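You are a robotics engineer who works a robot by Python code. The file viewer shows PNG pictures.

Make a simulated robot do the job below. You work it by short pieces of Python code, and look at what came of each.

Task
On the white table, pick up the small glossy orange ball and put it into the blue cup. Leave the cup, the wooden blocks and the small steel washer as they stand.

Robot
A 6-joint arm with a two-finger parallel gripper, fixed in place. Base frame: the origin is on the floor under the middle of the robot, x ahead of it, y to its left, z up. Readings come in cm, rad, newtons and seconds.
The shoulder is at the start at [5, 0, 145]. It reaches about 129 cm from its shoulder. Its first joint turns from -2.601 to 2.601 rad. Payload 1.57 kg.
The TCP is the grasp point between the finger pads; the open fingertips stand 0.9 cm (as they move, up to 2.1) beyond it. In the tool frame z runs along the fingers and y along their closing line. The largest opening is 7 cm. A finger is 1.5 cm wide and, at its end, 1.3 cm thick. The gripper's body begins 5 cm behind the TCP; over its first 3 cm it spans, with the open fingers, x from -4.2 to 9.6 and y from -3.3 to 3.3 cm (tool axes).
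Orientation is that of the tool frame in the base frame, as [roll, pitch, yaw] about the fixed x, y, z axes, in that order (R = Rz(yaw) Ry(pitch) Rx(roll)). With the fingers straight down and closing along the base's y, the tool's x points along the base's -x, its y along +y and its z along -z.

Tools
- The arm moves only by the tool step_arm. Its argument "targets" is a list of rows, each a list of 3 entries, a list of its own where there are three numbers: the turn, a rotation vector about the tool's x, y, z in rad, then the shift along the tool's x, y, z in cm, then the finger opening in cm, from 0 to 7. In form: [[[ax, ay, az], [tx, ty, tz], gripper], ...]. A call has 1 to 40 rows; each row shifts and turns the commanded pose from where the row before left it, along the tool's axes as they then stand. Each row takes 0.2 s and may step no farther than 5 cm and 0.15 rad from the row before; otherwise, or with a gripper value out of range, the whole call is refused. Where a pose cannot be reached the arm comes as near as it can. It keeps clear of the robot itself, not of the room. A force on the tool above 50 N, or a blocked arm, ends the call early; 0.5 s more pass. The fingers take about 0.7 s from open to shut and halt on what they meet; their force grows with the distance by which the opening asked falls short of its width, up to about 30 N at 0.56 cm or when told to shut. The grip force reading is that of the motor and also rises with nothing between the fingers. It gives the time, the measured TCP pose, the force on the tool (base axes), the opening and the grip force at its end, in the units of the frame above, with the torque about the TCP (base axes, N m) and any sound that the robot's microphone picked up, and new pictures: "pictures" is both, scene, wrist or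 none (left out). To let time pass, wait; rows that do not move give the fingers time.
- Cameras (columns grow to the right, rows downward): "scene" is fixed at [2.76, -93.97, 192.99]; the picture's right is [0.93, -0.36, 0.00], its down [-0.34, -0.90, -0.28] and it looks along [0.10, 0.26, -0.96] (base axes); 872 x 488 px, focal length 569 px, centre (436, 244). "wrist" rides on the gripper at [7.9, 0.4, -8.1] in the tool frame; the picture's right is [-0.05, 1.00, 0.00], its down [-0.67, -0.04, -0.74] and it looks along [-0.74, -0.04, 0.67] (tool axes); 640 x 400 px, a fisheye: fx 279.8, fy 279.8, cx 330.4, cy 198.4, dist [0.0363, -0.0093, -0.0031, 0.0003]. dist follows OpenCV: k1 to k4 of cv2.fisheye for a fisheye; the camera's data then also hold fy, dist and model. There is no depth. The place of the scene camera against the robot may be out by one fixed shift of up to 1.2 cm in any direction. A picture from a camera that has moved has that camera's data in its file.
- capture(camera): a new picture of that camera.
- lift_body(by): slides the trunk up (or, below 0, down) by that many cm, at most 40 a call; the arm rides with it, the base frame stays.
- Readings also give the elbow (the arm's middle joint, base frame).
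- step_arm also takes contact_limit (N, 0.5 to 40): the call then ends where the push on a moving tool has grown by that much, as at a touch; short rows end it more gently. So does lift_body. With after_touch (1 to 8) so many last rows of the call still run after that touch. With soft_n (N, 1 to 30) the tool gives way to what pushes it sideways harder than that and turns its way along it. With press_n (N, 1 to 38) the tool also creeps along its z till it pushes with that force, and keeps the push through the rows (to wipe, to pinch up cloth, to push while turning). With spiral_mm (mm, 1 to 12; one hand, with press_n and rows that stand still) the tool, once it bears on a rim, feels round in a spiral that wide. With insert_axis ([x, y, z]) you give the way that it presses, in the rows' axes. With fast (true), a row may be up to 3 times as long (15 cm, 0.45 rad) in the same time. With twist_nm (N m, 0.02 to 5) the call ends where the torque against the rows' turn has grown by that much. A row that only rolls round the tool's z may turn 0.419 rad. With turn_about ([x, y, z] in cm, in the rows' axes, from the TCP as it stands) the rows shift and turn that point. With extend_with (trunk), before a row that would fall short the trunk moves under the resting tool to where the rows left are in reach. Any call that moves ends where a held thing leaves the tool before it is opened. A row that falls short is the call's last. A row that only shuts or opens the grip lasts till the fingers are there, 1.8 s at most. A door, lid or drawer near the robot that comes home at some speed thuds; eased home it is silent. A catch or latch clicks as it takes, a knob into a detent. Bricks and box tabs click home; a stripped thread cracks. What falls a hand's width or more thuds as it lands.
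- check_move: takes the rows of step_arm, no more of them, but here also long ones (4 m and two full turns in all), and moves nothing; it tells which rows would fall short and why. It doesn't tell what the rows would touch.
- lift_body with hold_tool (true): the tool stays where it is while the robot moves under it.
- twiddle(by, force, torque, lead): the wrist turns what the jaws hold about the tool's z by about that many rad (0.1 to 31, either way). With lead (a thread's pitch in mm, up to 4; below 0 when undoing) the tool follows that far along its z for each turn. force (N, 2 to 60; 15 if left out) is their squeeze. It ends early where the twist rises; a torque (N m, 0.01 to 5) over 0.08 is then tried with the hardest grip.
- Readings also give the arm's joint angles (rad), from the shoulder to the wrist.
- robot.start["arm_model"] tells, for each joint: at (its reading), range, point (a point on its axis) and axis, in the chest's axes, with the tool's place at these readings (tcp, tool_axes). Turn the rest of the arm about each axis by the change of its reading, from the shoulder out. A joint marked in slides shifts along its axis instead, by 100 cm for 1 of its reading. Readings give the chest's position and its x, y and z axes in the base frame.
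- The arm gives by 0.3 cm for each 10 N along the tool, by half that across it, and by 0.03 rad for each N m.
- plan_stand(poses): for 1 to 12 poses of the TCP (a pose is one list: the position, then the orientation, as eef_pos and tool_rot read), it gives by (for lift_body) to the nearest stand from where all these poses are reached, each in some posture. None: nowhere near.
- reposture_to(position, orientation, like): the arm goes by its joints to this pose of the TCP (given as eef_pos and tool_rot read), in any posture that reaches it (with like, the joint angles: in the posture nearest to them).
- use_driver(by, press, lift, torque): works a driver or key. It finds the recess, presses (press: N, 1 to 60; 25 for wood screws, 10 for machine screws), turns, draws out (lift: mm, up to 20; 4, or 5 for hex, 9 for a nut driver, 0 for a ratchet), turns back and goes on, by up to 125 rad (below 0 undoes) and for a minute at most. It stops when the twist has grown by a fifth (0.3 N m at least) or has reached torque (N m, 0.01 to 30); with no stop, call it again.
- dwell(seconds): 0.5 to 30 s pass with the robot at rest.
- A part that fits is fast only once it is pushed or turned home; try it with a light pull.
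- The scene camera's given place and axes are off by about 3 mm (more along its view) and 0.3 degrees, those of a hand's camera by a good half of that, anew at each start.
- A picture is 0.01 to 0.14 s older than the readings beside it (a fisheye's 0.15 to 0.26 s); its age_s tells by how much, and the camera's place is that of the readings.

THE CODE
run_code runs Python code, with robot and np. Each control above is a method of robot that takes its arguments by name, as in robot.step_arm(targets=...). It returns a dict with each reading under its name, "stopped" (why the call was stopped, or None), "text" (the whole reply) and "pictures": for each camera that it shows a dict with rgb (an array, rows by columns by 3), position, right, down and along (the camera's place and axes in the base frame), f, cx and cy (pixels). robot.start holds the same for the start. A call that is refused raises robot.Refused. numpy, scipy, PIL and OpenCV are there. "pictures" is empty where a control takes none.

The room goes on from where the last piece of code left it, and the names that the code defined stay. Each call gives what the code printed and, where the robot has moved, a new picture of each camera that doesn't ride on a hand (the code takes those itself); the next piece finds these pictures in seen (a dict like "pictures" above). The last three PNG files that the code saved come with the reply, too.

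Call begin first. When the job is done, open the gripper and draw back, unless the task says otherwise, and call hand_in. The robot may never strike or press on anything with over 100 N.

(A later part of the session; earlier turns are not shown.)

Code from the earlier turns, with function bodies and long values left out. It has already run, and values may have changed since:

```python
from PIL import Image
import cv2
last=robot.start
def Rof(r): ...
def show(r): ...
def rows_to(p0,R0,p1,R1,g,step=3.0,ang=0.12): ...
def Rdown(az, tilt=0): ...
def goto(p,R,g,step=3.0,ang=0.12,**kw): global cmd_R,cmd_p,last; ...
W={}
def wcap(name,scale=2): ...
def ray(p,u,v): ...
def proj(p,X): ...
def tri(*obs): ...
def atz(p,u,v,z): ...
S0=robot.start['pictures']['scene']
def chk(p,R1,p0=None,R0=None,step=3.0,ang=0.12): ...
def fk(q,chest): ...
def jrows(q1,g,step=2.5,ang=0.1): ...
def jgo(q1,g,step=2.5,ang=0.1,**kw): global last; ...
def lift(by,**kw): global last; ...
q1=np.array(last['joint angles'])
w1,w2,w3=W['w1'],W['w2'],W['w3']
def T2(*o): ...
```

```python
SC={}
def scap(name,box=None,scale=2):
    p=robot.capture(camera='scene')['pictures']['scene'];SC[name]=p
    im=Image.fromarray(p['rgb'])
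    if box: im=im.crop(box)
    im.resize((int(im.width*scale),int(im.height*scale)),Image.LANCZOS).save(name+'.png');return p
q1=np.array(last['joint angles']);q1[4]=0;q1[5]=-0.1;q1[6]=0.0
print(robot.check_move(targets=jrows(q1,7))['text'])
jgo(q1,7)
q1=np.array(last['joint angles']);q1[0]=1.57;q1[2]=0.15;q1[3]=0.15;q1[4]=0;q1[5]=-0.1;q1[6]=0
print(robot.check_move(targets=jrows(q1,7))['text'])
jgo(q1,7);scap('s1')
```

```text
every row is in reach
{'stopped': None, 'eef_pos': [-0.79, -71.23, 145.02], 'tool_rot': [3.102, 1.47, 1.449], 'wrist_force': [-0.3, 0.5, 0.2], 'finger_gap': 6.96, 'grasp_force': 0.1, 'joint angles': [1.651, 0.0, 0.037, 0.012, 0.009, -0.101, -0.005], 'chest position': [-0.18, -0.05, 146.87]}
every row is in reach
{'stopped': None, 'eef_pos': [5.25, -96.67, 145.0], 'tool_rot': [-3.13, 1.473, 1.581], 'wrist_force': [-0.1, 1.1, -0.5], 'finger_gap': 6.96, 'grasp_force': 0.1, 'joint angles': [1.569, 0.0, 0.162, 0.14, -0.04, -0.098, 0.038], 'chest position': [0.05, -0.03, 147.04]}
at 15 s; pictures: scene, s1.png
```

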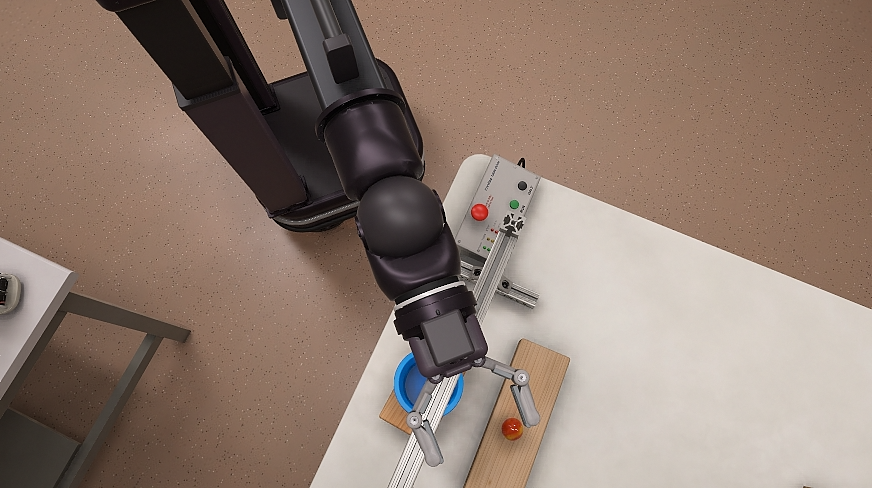

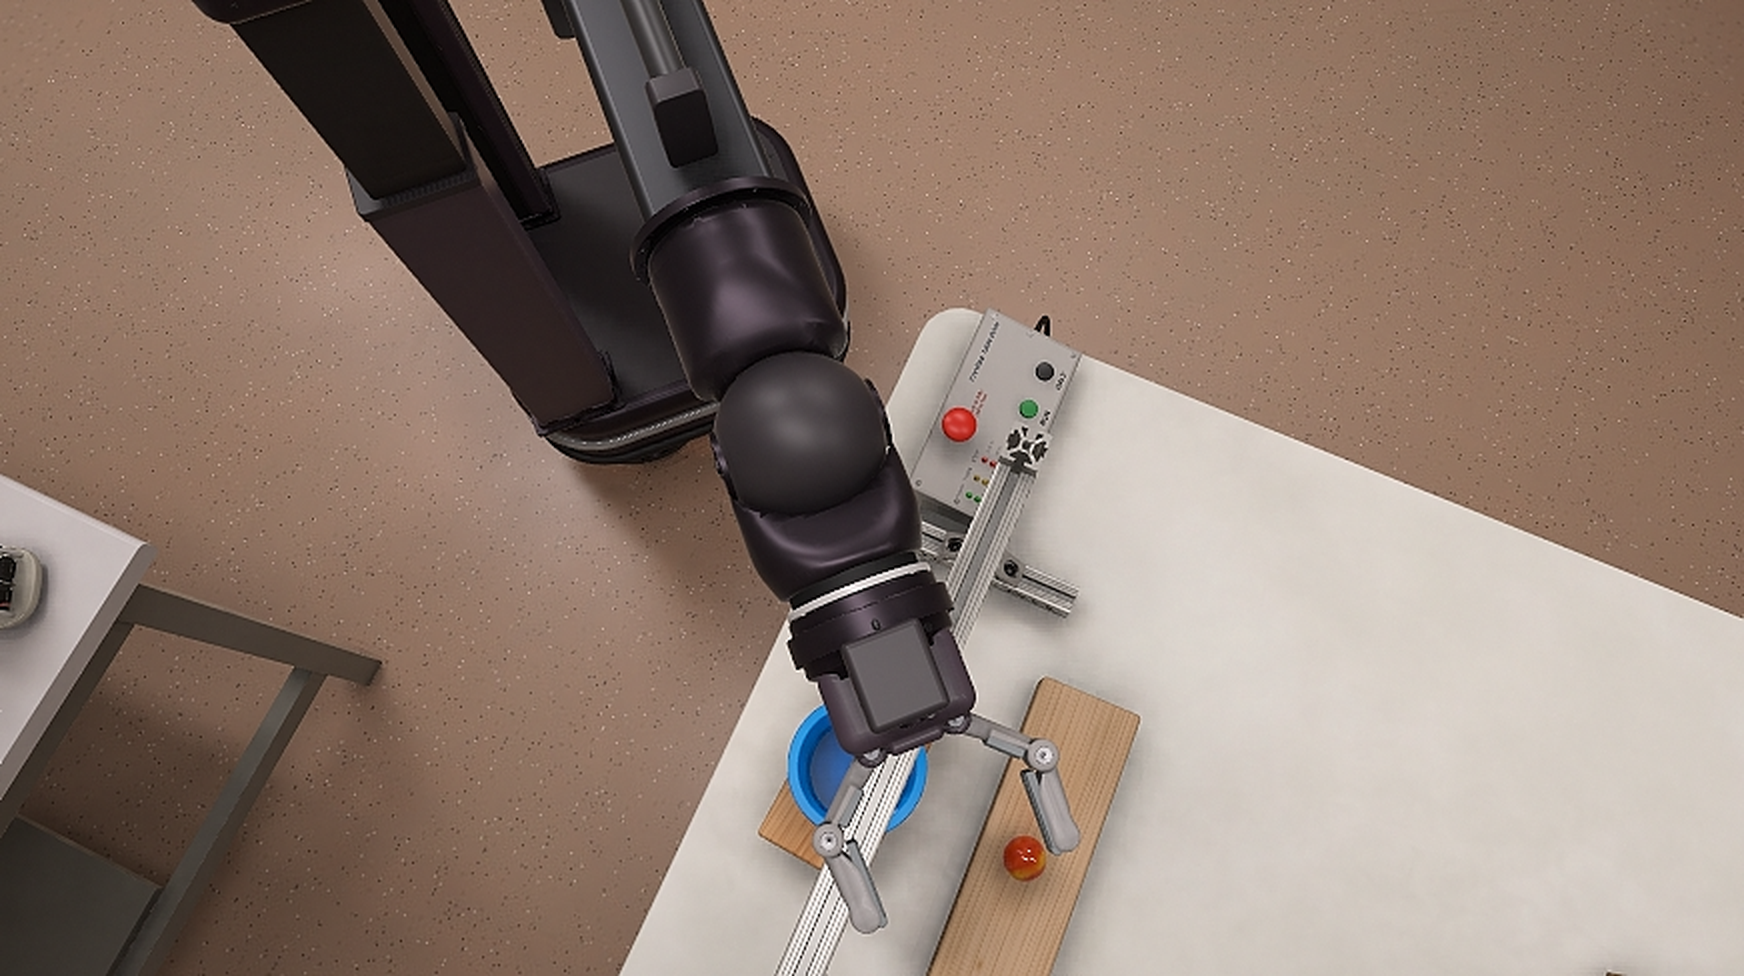

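```python
def overlay(p,pts,name,box=None,scale=2):
    im=Image.fromarray(p['rgb'])
    if box is None: box=(0,0,im.width,im.height)
    im=im.crop(box);im=np.array(im.resize((int(im.width*scale),int(im.height*scale)),Image.LANCZOS))
    for X,c in pts:
        uv=proj(p,X);u=(uv[0]+0.5-box[0])*scale;v=(uv[1]+0.5-box[1])*scale
        if np.isfinite(u) and abs(u)<1e4 and abs(v)<1e4: cv2.circle(im,(int(u),int(v)),2,c,-1)
    Image.fromarray(im).save(name)
def toolgrid(r,ax):
    P=np.array(r['eef_pos']);R=Rof(r);pts=[]
    for a in range(-12,13):
        for z in range(-40,4):
            c=(255,0,0) if (a%5==0 and z%5==0) else (0,255,0)
            if a==0 and z==0: c=(0,0,255)
            if a%5==0 or z%5==0: pts.append((P+R[:,ax]*a+R[:,2]*z,c))
    return pts
overlay(SC['s1'],toolgrid(last,1),'g1.png',(260,0,620,488),3)
q1=np.array(last['joint angles']);q1[4]=0;q1[6]=1.571
jgo(q1,3.2);scap('s2')
overlay(SC['s2'],toolgrid(last,0),'s2.png',(260,0,620,488),3)
```

```text
{'stopped': None, 'eef_pos': [5.05, -96.55, 145.06], 'tool_rot': [1.666, -0.004, 0.007], 'wrist_force': [-0.3, 0.3, 0.5], 'finger_gap': 3.16, 'grasp_force': 0.0, 'joint angles': [1.571, 0.0, 0.161, 0.14, 0.065, -0.096, 1.508], 'chest position': [0.04, -0.03, 147.03]}
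at 19 s; pictures: scene, g1.png, s2.png
```

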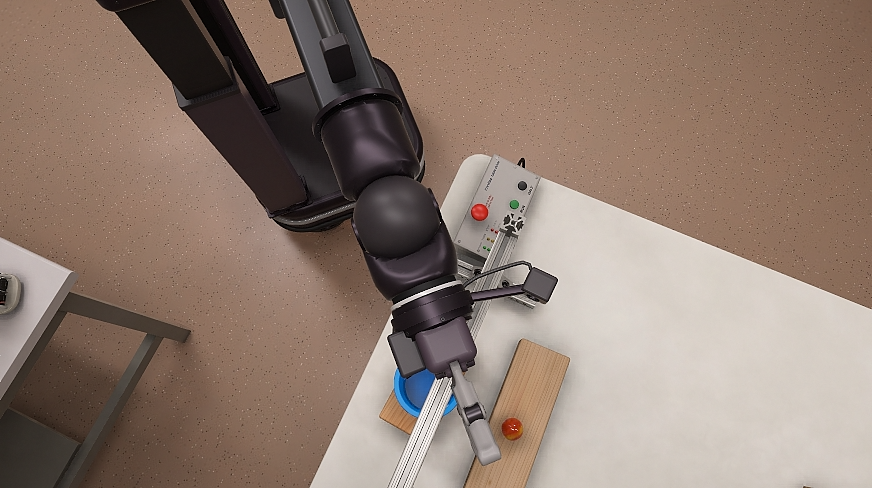

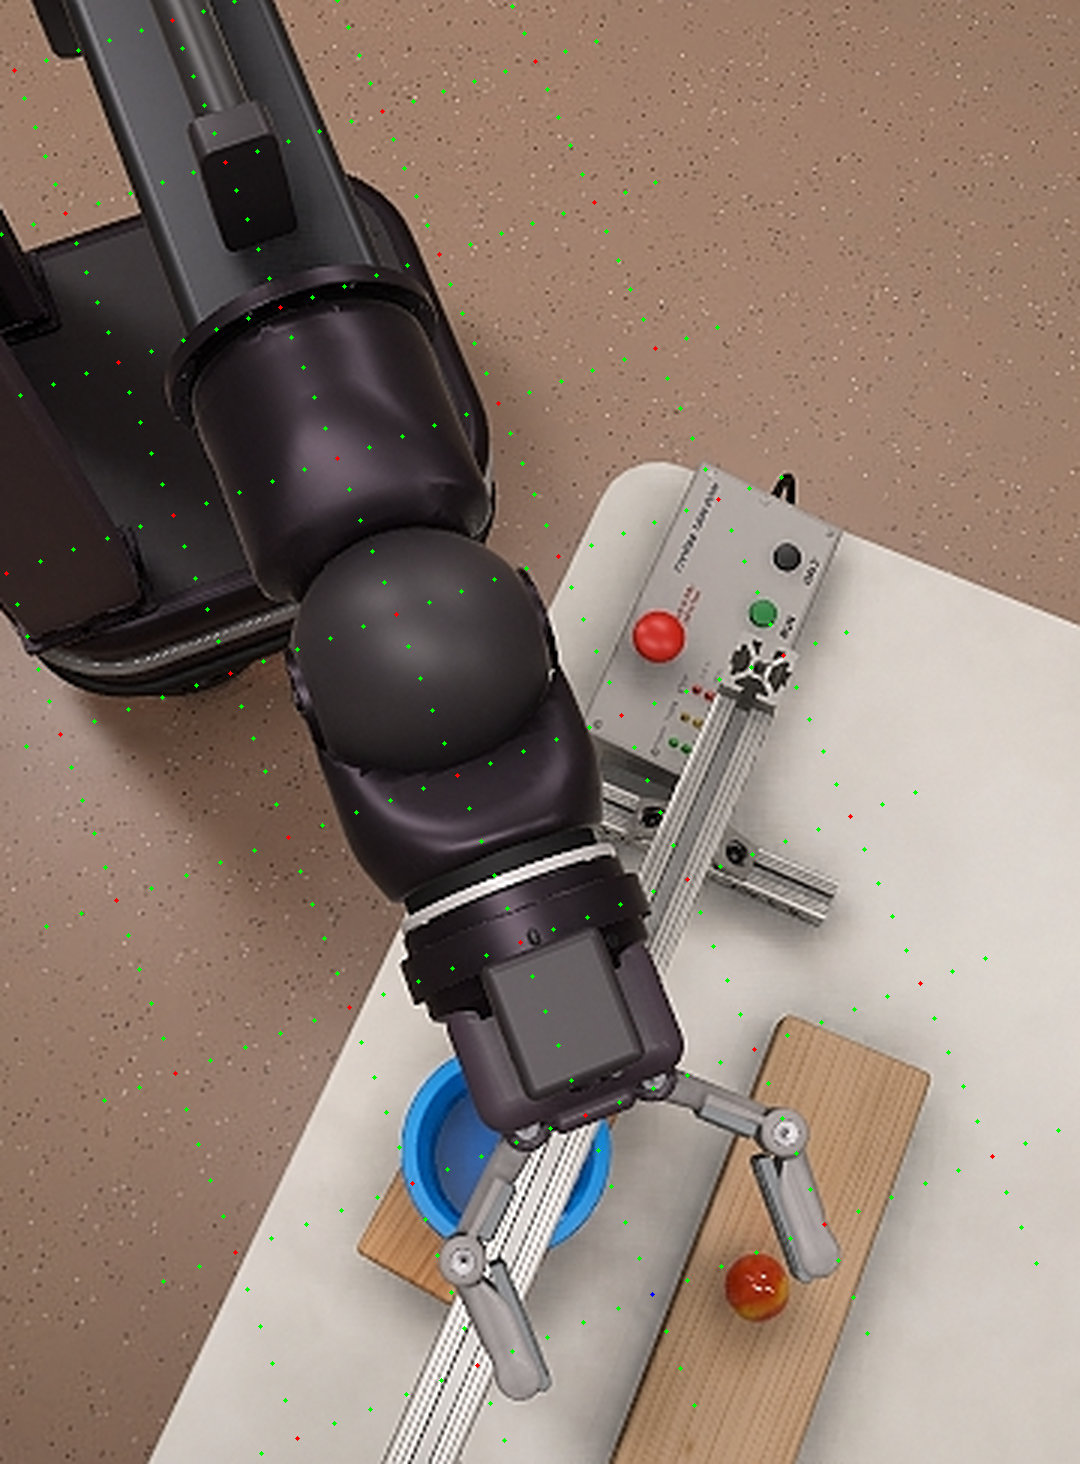

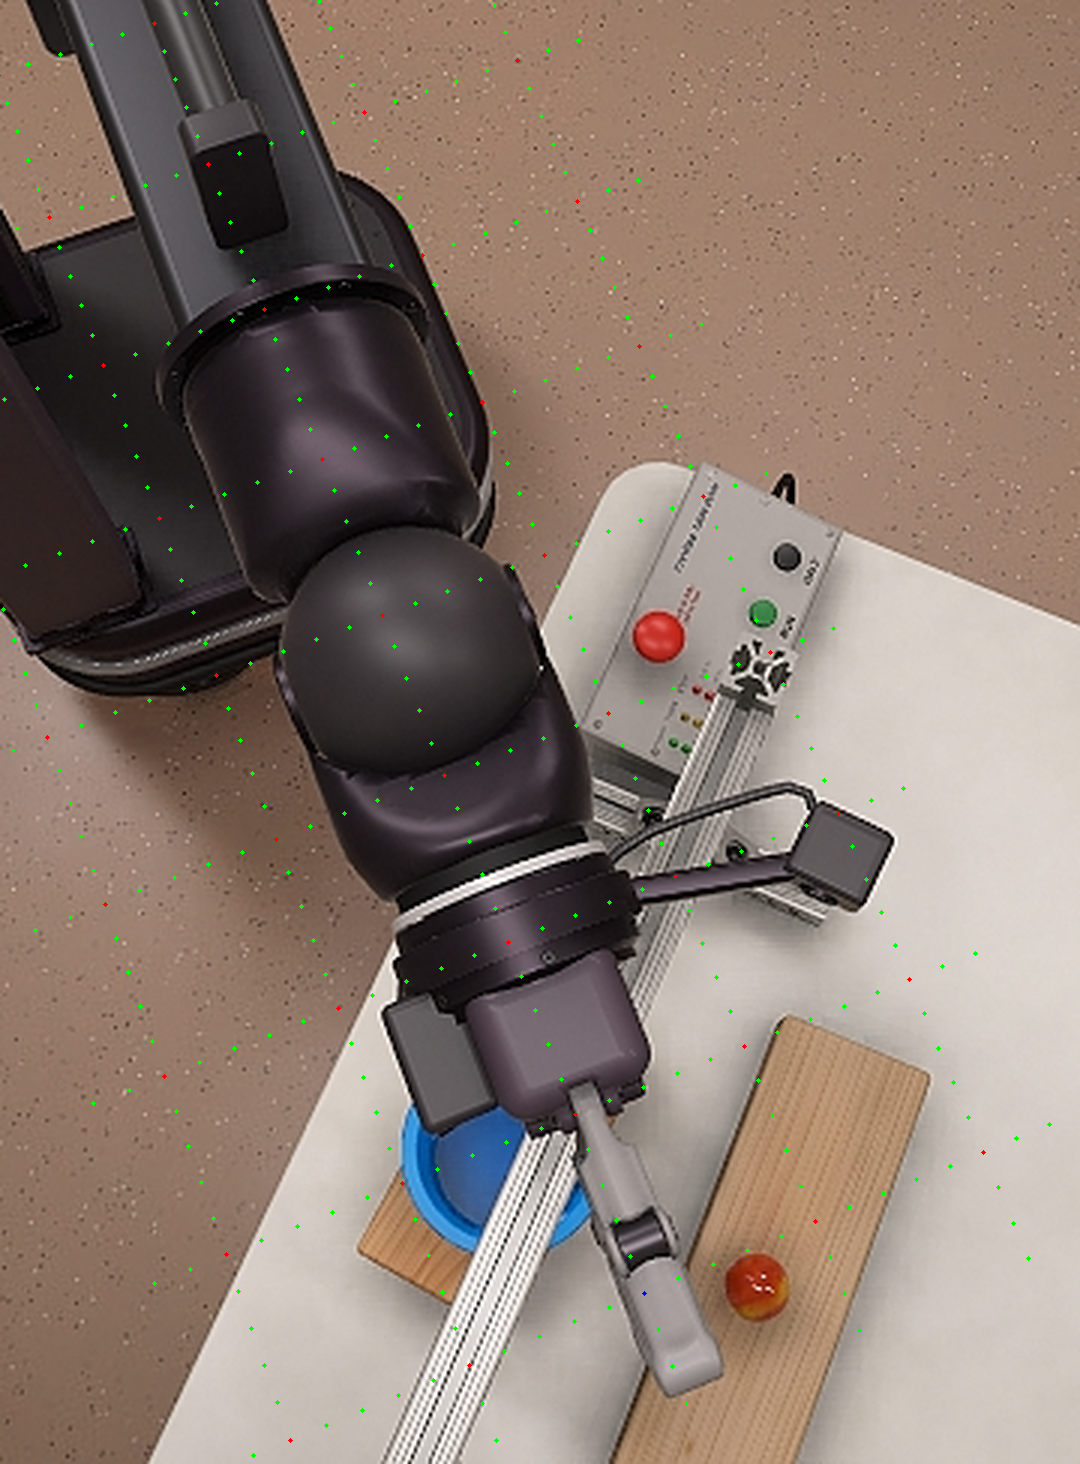

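```python
RS={'s2':last}
q1=np.array(last['joint angles']);q1[0]=1.25;q1[2]=0.29;q1[3]=0.29;q1[4]=0;q1[5]=-0.1;q1[6]=1.57
print(robot.check_move(targets=jrows(q1,3.2))['text'])
jgo(q1,3.2);scap('s3');RS['s3']=last
q1=np.array(last['joint angles']);q1[0]=1.9;q1[2]=0.29;q1[3]=0.29;q1[4]=0;q1[5]=-0.1;q1[6]=1.57
print(fk(q1,last['chest position'])[0])
```

```text
every row is in reach
{'stopped': None, 'eef_pos': [44.12, -118.29, 144.91], 'tool_rot': [1.677, 0.001, 0.322], 'wrist_force': [0.8, -0.8, -0.5], 'finger_gap': 3.16, 'grasp_force': 0.1, 'joint angles': [1.25, 0.0, 0.3, 0.281, 0.014, -0.106, 1.555], 'chest position': [0.02, -0.02, 147.09]}
[ -35.20676823 -117.8620779   145.26047975]
at 23 s; pictures: scene, s3.png
```

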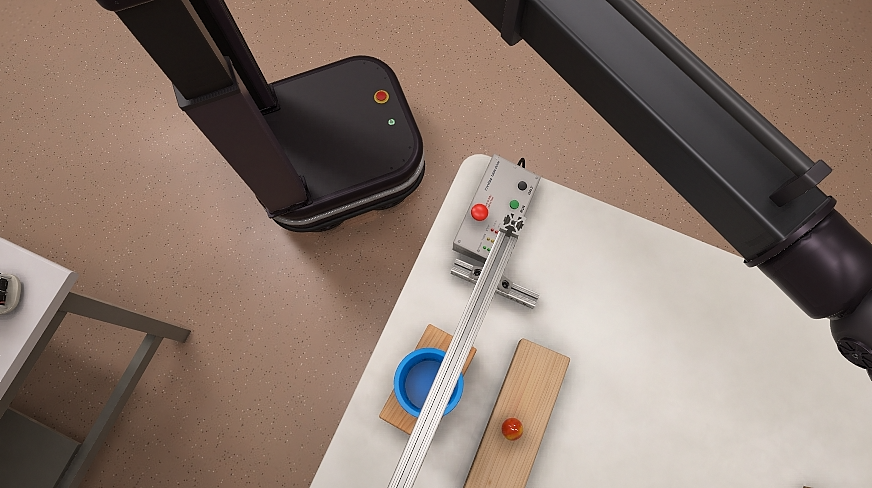

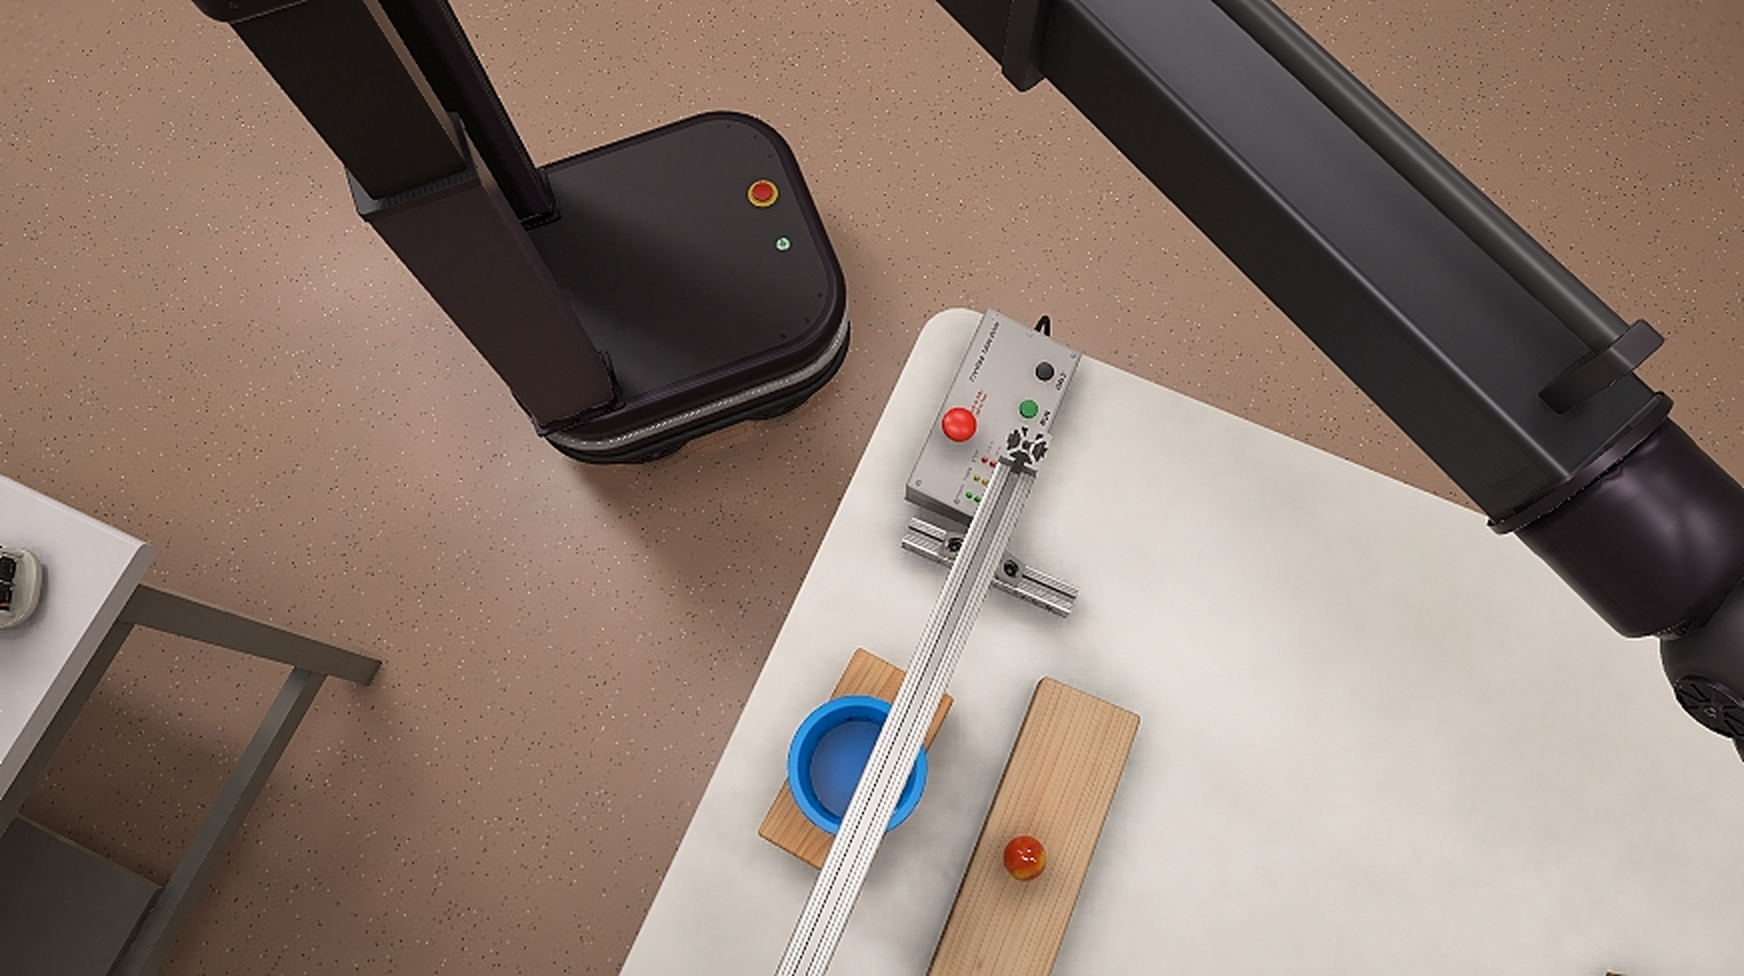

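```python
def armframe(r):
    q=r['joint angles'];P=np.array(r['eef_pos']);R=Rof(r);wc=P-18.6*R[:,2]
    er=np.array([np.cos(q[0]),-np.sin(q[0]),0]);up=np.array([0,0,1.]);et=np.cross(up,er)
    return wc,np.column_stack([er,et,up])
def inarm(p,r,off=np.zeros(3)):
    wc,A=armframe(r);d=dict(p)
    d['position']=A.T@(p['position']+off-wc)
    for k in ['right','down','along']: d[k]=A.T@p[k]
    return d
# scene offset guess from the wrist ball and fingertips
for off in [np.zeros(3),np.array([-0.55,0.3,0])]:
    a=inarm(SC['s2'],RS['s2'],off);b=inarm(SC['s3'],RS['s3'],off)
    print('holder top',tri((a,334.3,40.3),(b,824,166.5)))
    print('holder foot',tri((a,260+257/3,243/3),(b,1570/2,403/2)))
    print('wrist sphere',ray(a,260+410/3,650/3)[0]+ray(a,260+410/3,650/3)[1]*(-ray(a,260+410/3,650/3)[0][2]/ray(a,260+410/3,650/3)[1][2]))
    def aty(p,u,v,y):
        o,d=ray(p,u,v);return (o+d*(y-o[1])/d[1]).round(2)
    print('holder top y0',aty(b,824,166.5,0),'rod',aty(b,1400/2,125/2,0),'tube top edge',aty(b,1565/2,475/2,-2.7),'tube bottom edge',aty(b,1490/2,515/2,-2.7),'hub',aty(b,1710/2,712/2,-3.7))
    print('outer',aty(b,1025/2,92/2,-3.5))
im=Image.fromarray(np.clip((SC['s3']['rgb']/255.)**0.55*255,0,255).astype(np.uint8)).crop((440,0,872,400)).resize((1296,1200),Image.LANCZOS);im.save('a.png')
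```

```text
holder top (array([-12.76,   0.51,   8.25]), [0.24, 0.24])
holder foot (array([-12.22,   0.34,   3.07]), [0.02, 0.02])
wrist sphere [-0.09746909  0.39901573  0.        ]
holder top y0 [-13.    -0.     9.13] rod [-24.47   0.     8.45] tube top edge [-10.5   -2.7    3.93] tube bottom edge [-10.39  -2.7   -1.8 ] hub [ 0.03 -3.7   0.95]
outer [-39.75  -3.5   -2.98]
holder top (array([-13.16,   0.02,   8.21]), [0.32, 0.32])
holder foot (array([-12.62,  -0.14,   3.02]), [0.11, 0.11])
wrist sphere [-0.39735706 -0.15104536  0.        ]
holder top y0 [-13.39   0.     8.63] rod [-25.02   0.     7.94] tube top edge [-10.85  -2.7    3.3 ] tube bottom edge [-10.74  -2.7   -2.51] hub [-0.16 -3.7   0.26]
outer [-40.54  -3.5   -3.73]
at 23 s; pictures: a.png
```

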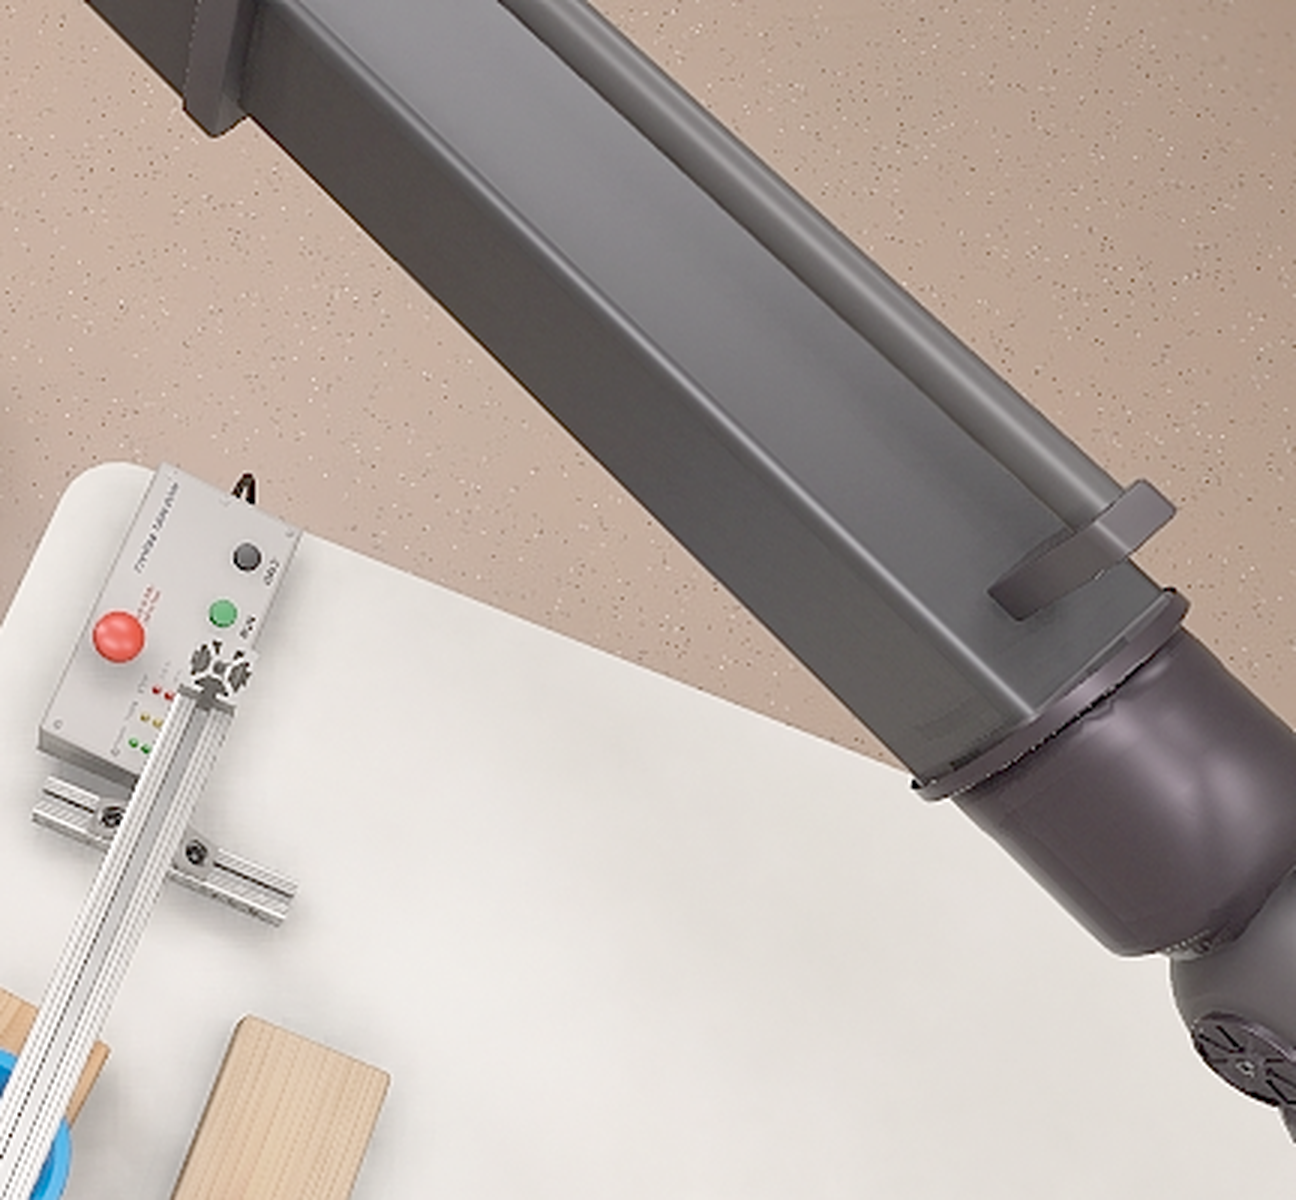

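```python
def J(q0=None,ext=None,roll=None,pitch=None,yaw=None):
    q=np.array(last['joint angles'],float)
    if q0 is not None:q[0]=q0
    if ext is not None:q[2]=q[3]=ext/200
    if roll is not None:q[4]=roll
    if pitch is not None:q[5]=pitch
    if yaw is not None:q[6]=yaw
    return q
jgo(J(q0=1.65,ext=12,roll=0,pitch=-0.3,yaw=0),7,step=3.5)
jgo(J(q0=1.65,ext=22,roll=0,pitch=-1.5,yaw=-0.2),7,step=3.5)
robot.dwell(seconds=0.6);wcap('w4');RS['w4']=last
jgo(J(q0=1.9,ext=30,roll=0,pitch=-1.35,yaw=-0.9),7,step=3.5)
robot.dwell(seconds=0.6);wcap('w5');RS['w5']=last
```

```text
{'stopped': None, 'eef_pos': [-1.06, -77.44, 141.27], 'tool_rot': [3.134, 1.267, 1.484], 'wrist_force': [0.1, 0.1, 0.0], 'finger_gap': 6.99, 'grasp_force': 0.0, 'joint angles': [1.649, 0.0, 0.068, 0.052, -0.005, -0.302, 0.007], 'chest position': [0.05, -0.06, 147.09]}
{'stopped': None, 'eef_pos': [-0.75, -71.19, 128.47], 'tool_rot': [-3.127, 0.074, 1.691], 'wrist_force': [-0.1, -0.6, 0.7], 'finger_gap': 6.99, 'grasp_force': 0.1, 'joint angles': [1.649, 0.0, 0.117, 0.103, -0.002, -1.496, -0.199], 'chest position': [-0.02, 0.02, 147.0]}
{'stopped': None, 'eef_pos': [-8.15, -74.19, 128.59], 'tool_rot': [-3.08, 0.117, 1.868], 'wrist_force': [-0.4, 0.8, 0.1], 'finger_gap': 6.99, 'grasp_force': 0.1, 'joint angles': [1.745, 0.0, 0.133, 0.117, -0.002, -1.44, -0.468], 'chest position': [-0.0, 0.02, 147.0]}
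at 33 s; pictures: scene, w4.png, w5.png
```

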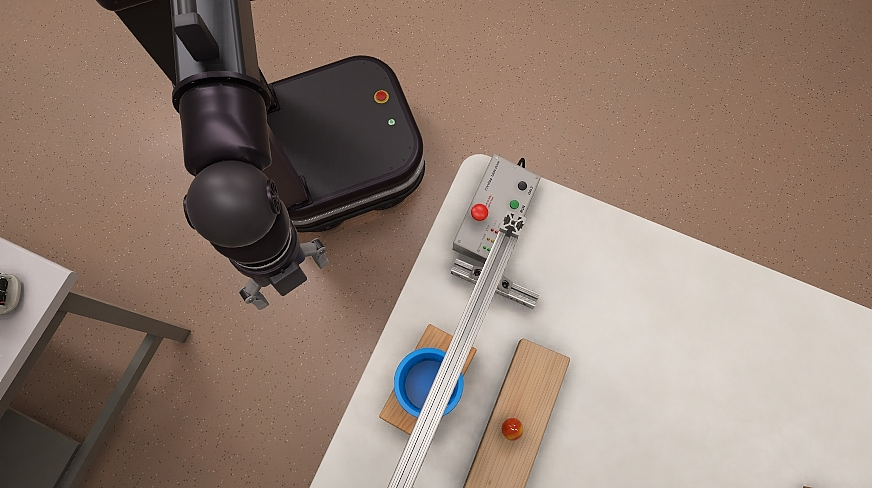

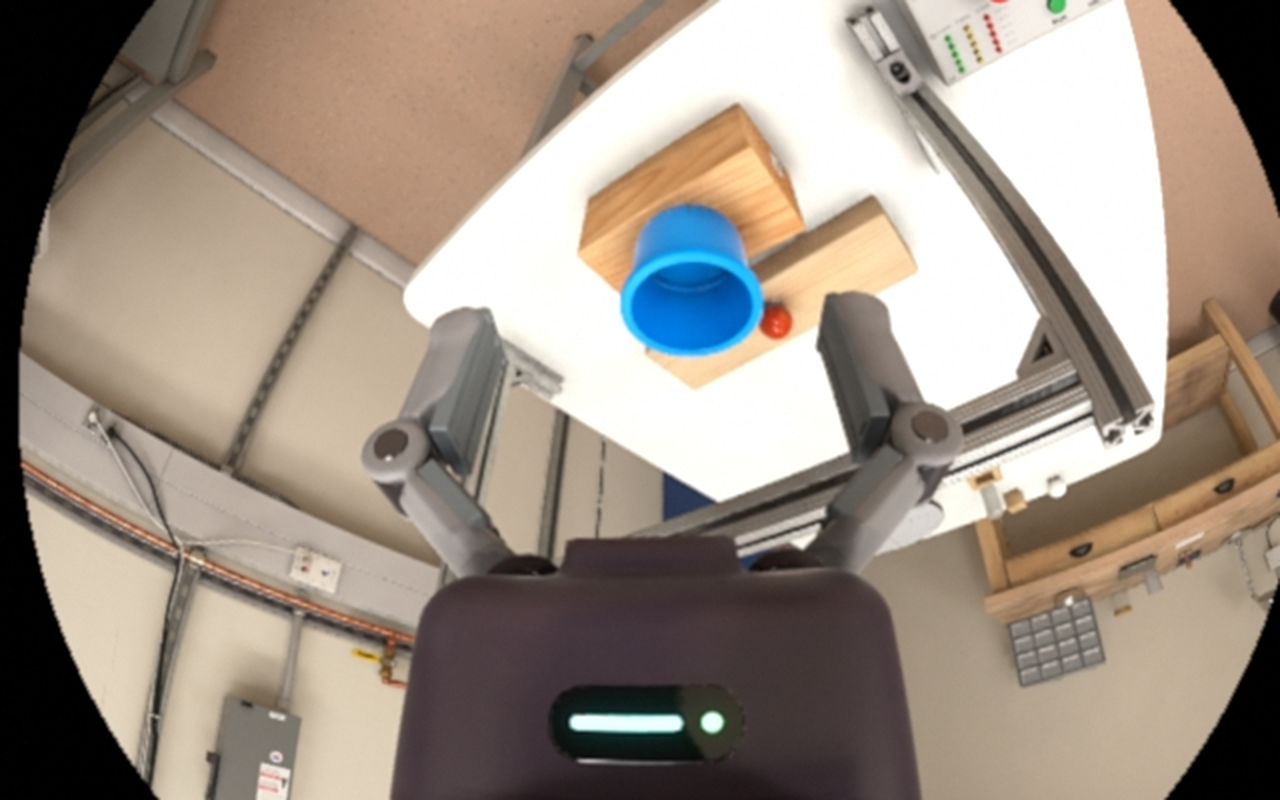

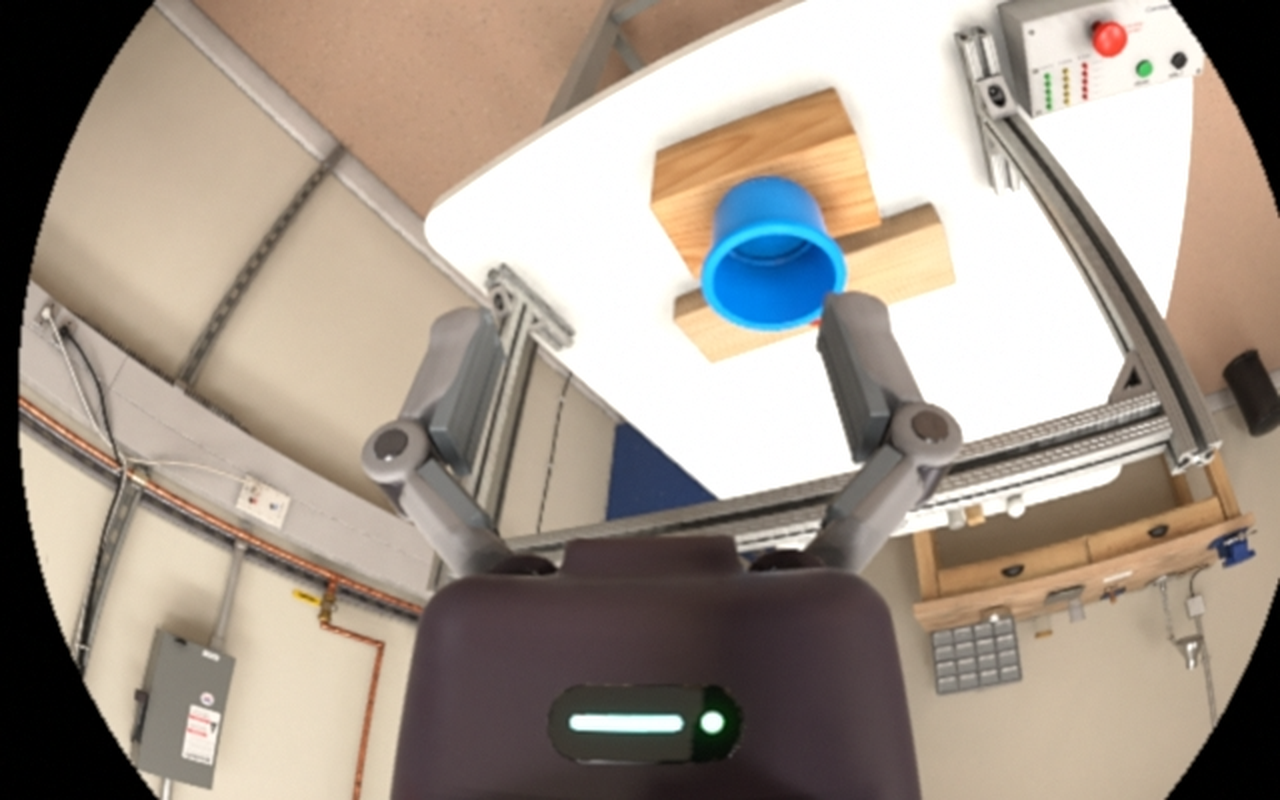

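```python
print(last['text'])
w4,w5=W['w4'],W['w5']
print('block bottom',T2((w3,751,28),(w4,739,103),(w5,834,88)))
print('block top r',T2((w3,824,138),(w4,804,228),(w5,881,220)))
print('block top l',T2((w3,629,181),(w4,579,250),(w5,651,205)))
print('plank',T2((w3,940,147),(w4,917,269),(w5,955,282)))
print('post top',T2((w3,1048,374),(w4,1128,427),(w5,1196,458)))
print('cup',T2((w3,727,227),(w4,692,302),(w5,773,276)))
for n in ['w1','w2','w3','w4','w5']: print(n,W[n]['position'],W[n]['along'],W[n]['age_s'])
```

```text
time_s: 32.4
eef_pos: [-8.15, -74.19, 128.59]
tool_rot: [-3.08, 0.117, 1.868]
wrist_force: [-0.4, 0.8, 0.1]
torque: [-0.01, -0.01, -0.01]
finger_gap: 6.99
grasp_force: 0.1
joint angles: [1.745, 0.0, 0.133, 0.117, -0.002, -1.44, -0.468]
elbow: [-6.21, -62.15, 146.92]
out of reach, approached as far as the arm can: row 3 (row 3: the arm can't take that pose from this posture; short by 1.1 cm and 0.017 rad)
joints allow a turn about the tool's z of: [3.491, -2.443]
trunk travel left (down, up): [-96.5, 0.5]
chest position: [-0.0, 0.02, 147.0]
chest axes: [[1.0, 0.0, 0.0], [0.0, 1.0, 0.0], [0.0, 0.0, 1.0]]
block bottom (array([  5.91, -80.68,  91.13]), [0.25, 0.11, 0.14])
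block top r (array([ 11.46, -87.1 ,  99.26]), [0.23, 0.19, 0.21])
block top l (array([ -6.5 , -91.21,  99.25]), [0.19, 0.21, 0.1])
plank (array([ 26.13, -94.07,  93.97]), [0.19, 0.14, 0.04])
post top (array([ 19.16, -76.5 , 125.58]), [0.09, 0.08, 0.07])
cup (array([  2.32, -89.45, 106.72]), [0.19, 0.1, 0.13])
w1 [ 36.89 -47.76 134.47] [-0.3559 -0.6558 -0.6657] 0.218
w2 [ 28.84 -46.44 133.79] [-0.2417 -0.9621 -0.1266] 0.238
w3 [  1.44 -49.82 134.2 ] [-0.1167 -0.9465 -0.301 ] 0.229
w4 [ -1.22 -62.63 135.94] [ 0.044  -0.7907 -0.6106] 0.216
w5 [ -9.86 -65.47 135.57] [ 0.1605 -0.8041 -0.5725] 0.212
at 33 s; pictures: none, as the robot has not moved
```

```python
def view(n):
    global last
    last=robot.dwell(seconds=0.7);RS[n]=last;return wcap(n)
jgo(J(q0=1.6,ext=8,roll=0,pitch=-1.45,yaw=0),7,step=3.5)
jgo(J(q0=1.15,ext=14,roll=-0.1,pitch=-1.45,yaw=0.8),7,step=3.5);view('w6')
jgo(J(q0=1.62,ext=10,roll=0,pitch=-1.3,yaw=-0.3),7,step=3.5)
lift(-22);view('w7')
```

```text
{'stopped': None, 'eef_pos': [3.24, -58.27, 128.43], 'tool_rot': [3.137, 0.125, 1.536], 'wrist_force': [0.6, -0.9, -0.1], 'finger_gap': 6.99, 'grasp_force': 0.1, 'joint angles': [1.6, 0.0, 0.047, 0.033, 0.002, -1.447, 0.005], 'chest position': [-0.02, -0.08, 147.05]}
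{'stopped': None, 'eef_pos': [29.55, -59.08, 128.53], 'tool_rot': [3.124, 0.153, 1.199], 'wrist_force': [-0.3, -0.3, 0.2], 'finger_gap': 6.99, 'grasp_force': 0.1, 'joint angles': [1.148, 0.0, 0.075, 0.063, -0.099, -1.452, 0.799], 'chest position': [0.0, -0.04, 147.09]}
{'stopped': None, 'eef_pos': [1.86, -62.9, 128.99], 'tool_rot': [-3.061, 0.258, 1.833], 'wrist_force': [0.1, -0.3, -0.1], 'finger_gap': 6.99, 'grasp_force': 0.1, 'joint angles': [1.621, 0.0, 0.056, 0.044, 0.002, -1.3, -0.302], 'chest position': [-0.02, -0.03, 147.07]}
{'stopped': None, 'eef_pos': [1.88, -63.11, 107.03], 'tool_rot': [-3.06, 0.256, 1.831], 'wrist_force': [-0.1, -0.3, -0.3], 'finger_gap': 6.99, 'grasp_force': 0.0, 'joint angles': [1.621, 0.0, 0.056, 0.045, -0.002, -1.3, -0.298], 'chest position': [-0.1, 0.07, 124.99]}
at 43 s; pictures: scene, w6.png, w7.png
```

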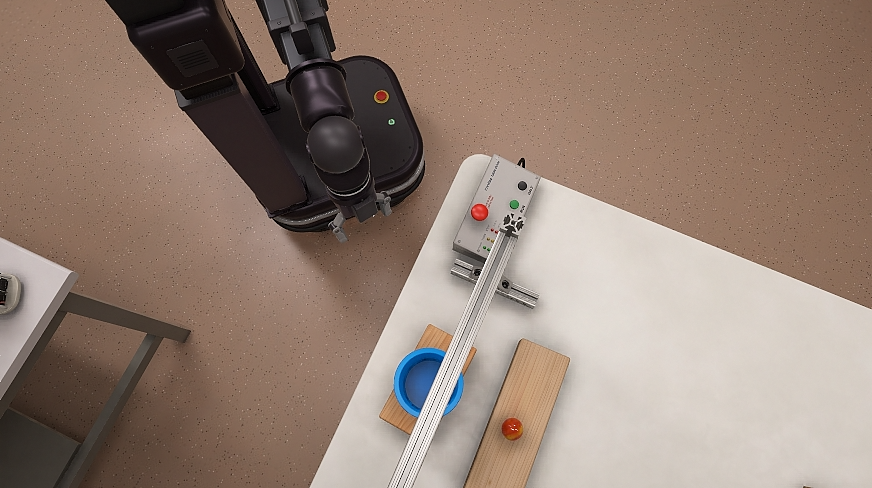

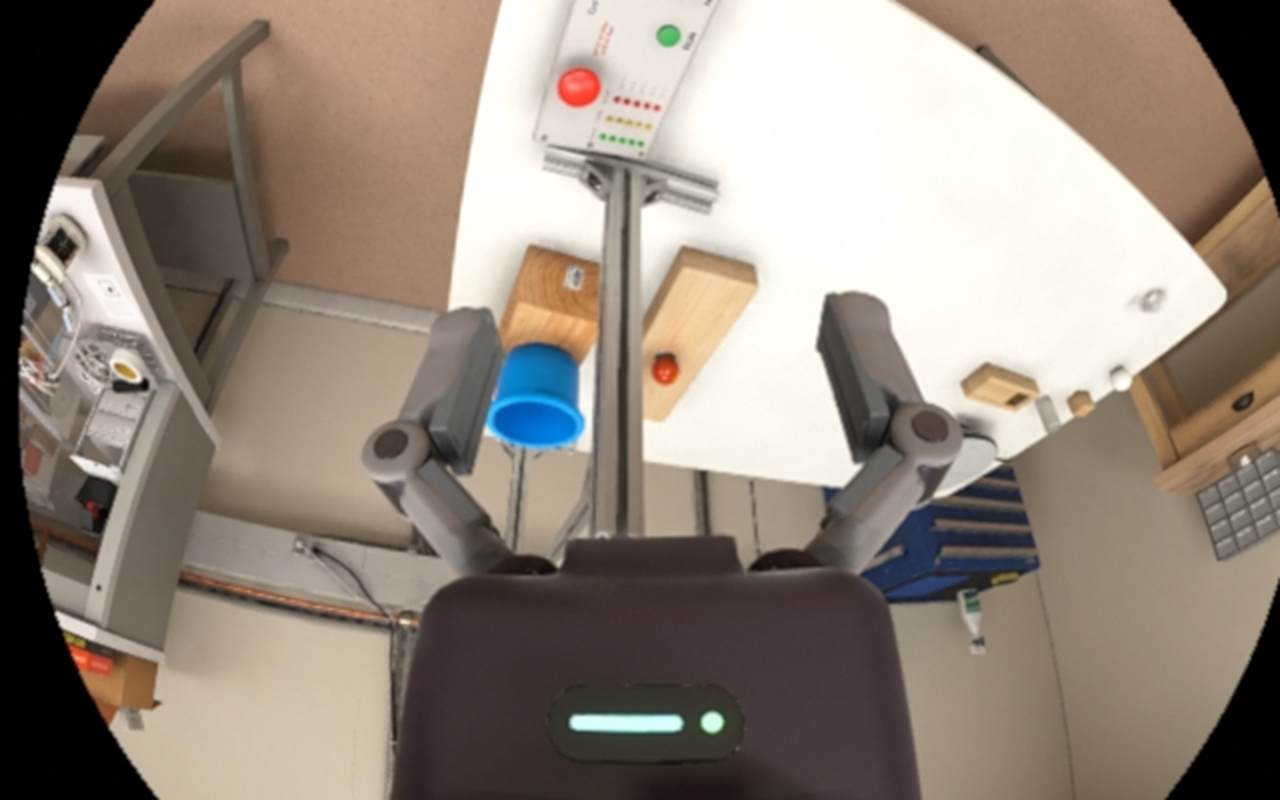

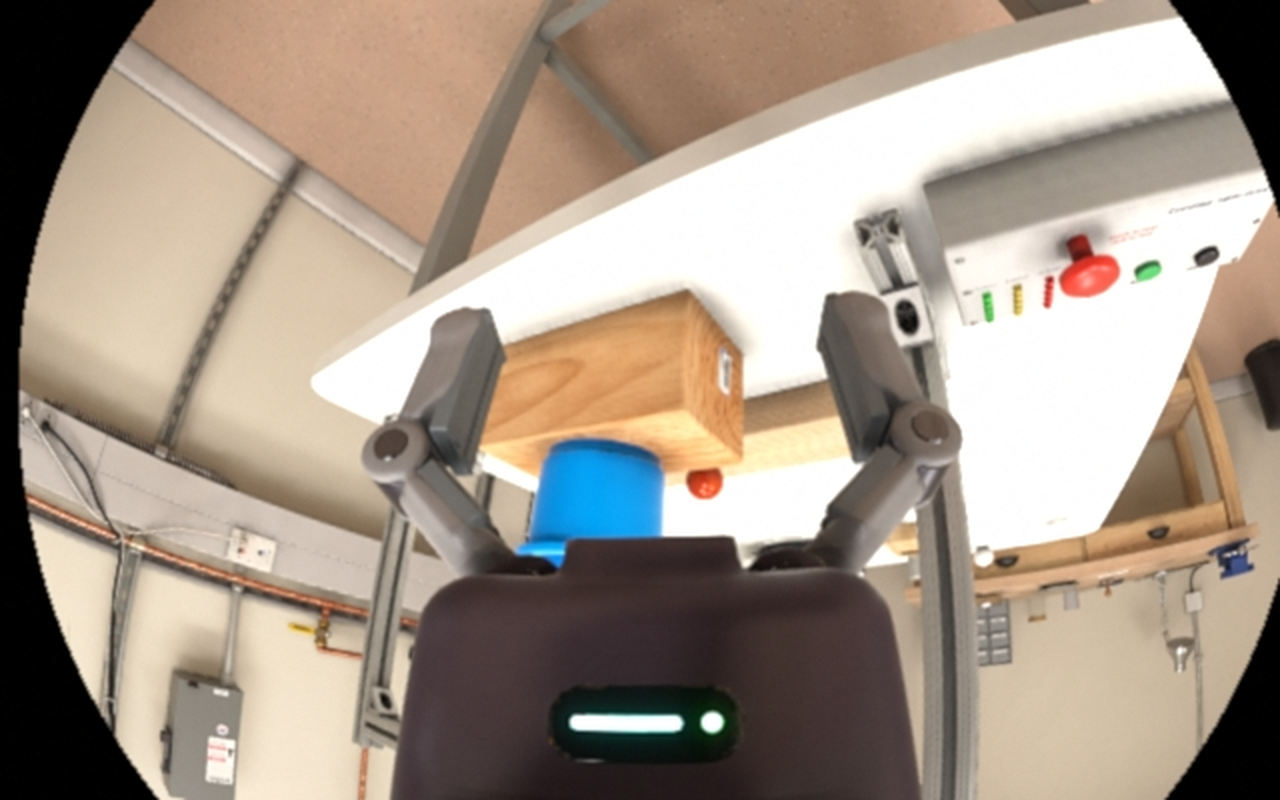

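```python
jgo(J(q0=1.62,ext=8,roll=0,pitch=-0.55,yaw=-0.3),7,step=3.5);view('w8')
```

```text
{'stopped': None, 'eef_pos': [1.54, -71.81, 115.35], 'tool_rot': [-2.685, 0.955, 2.06], 'wrist_force': [0.1, 0.2, 0.0], 'finger_gap': 6.99, 'grasp_force': 0.1, 'joint angles': [1.618, 0.0, 0.045, 0.033, -0.01, -0.545, -0.291], 'chest position': [-0.1, 0.03, 124.79]}
at 46 s; pictures: scene, w8.png
```

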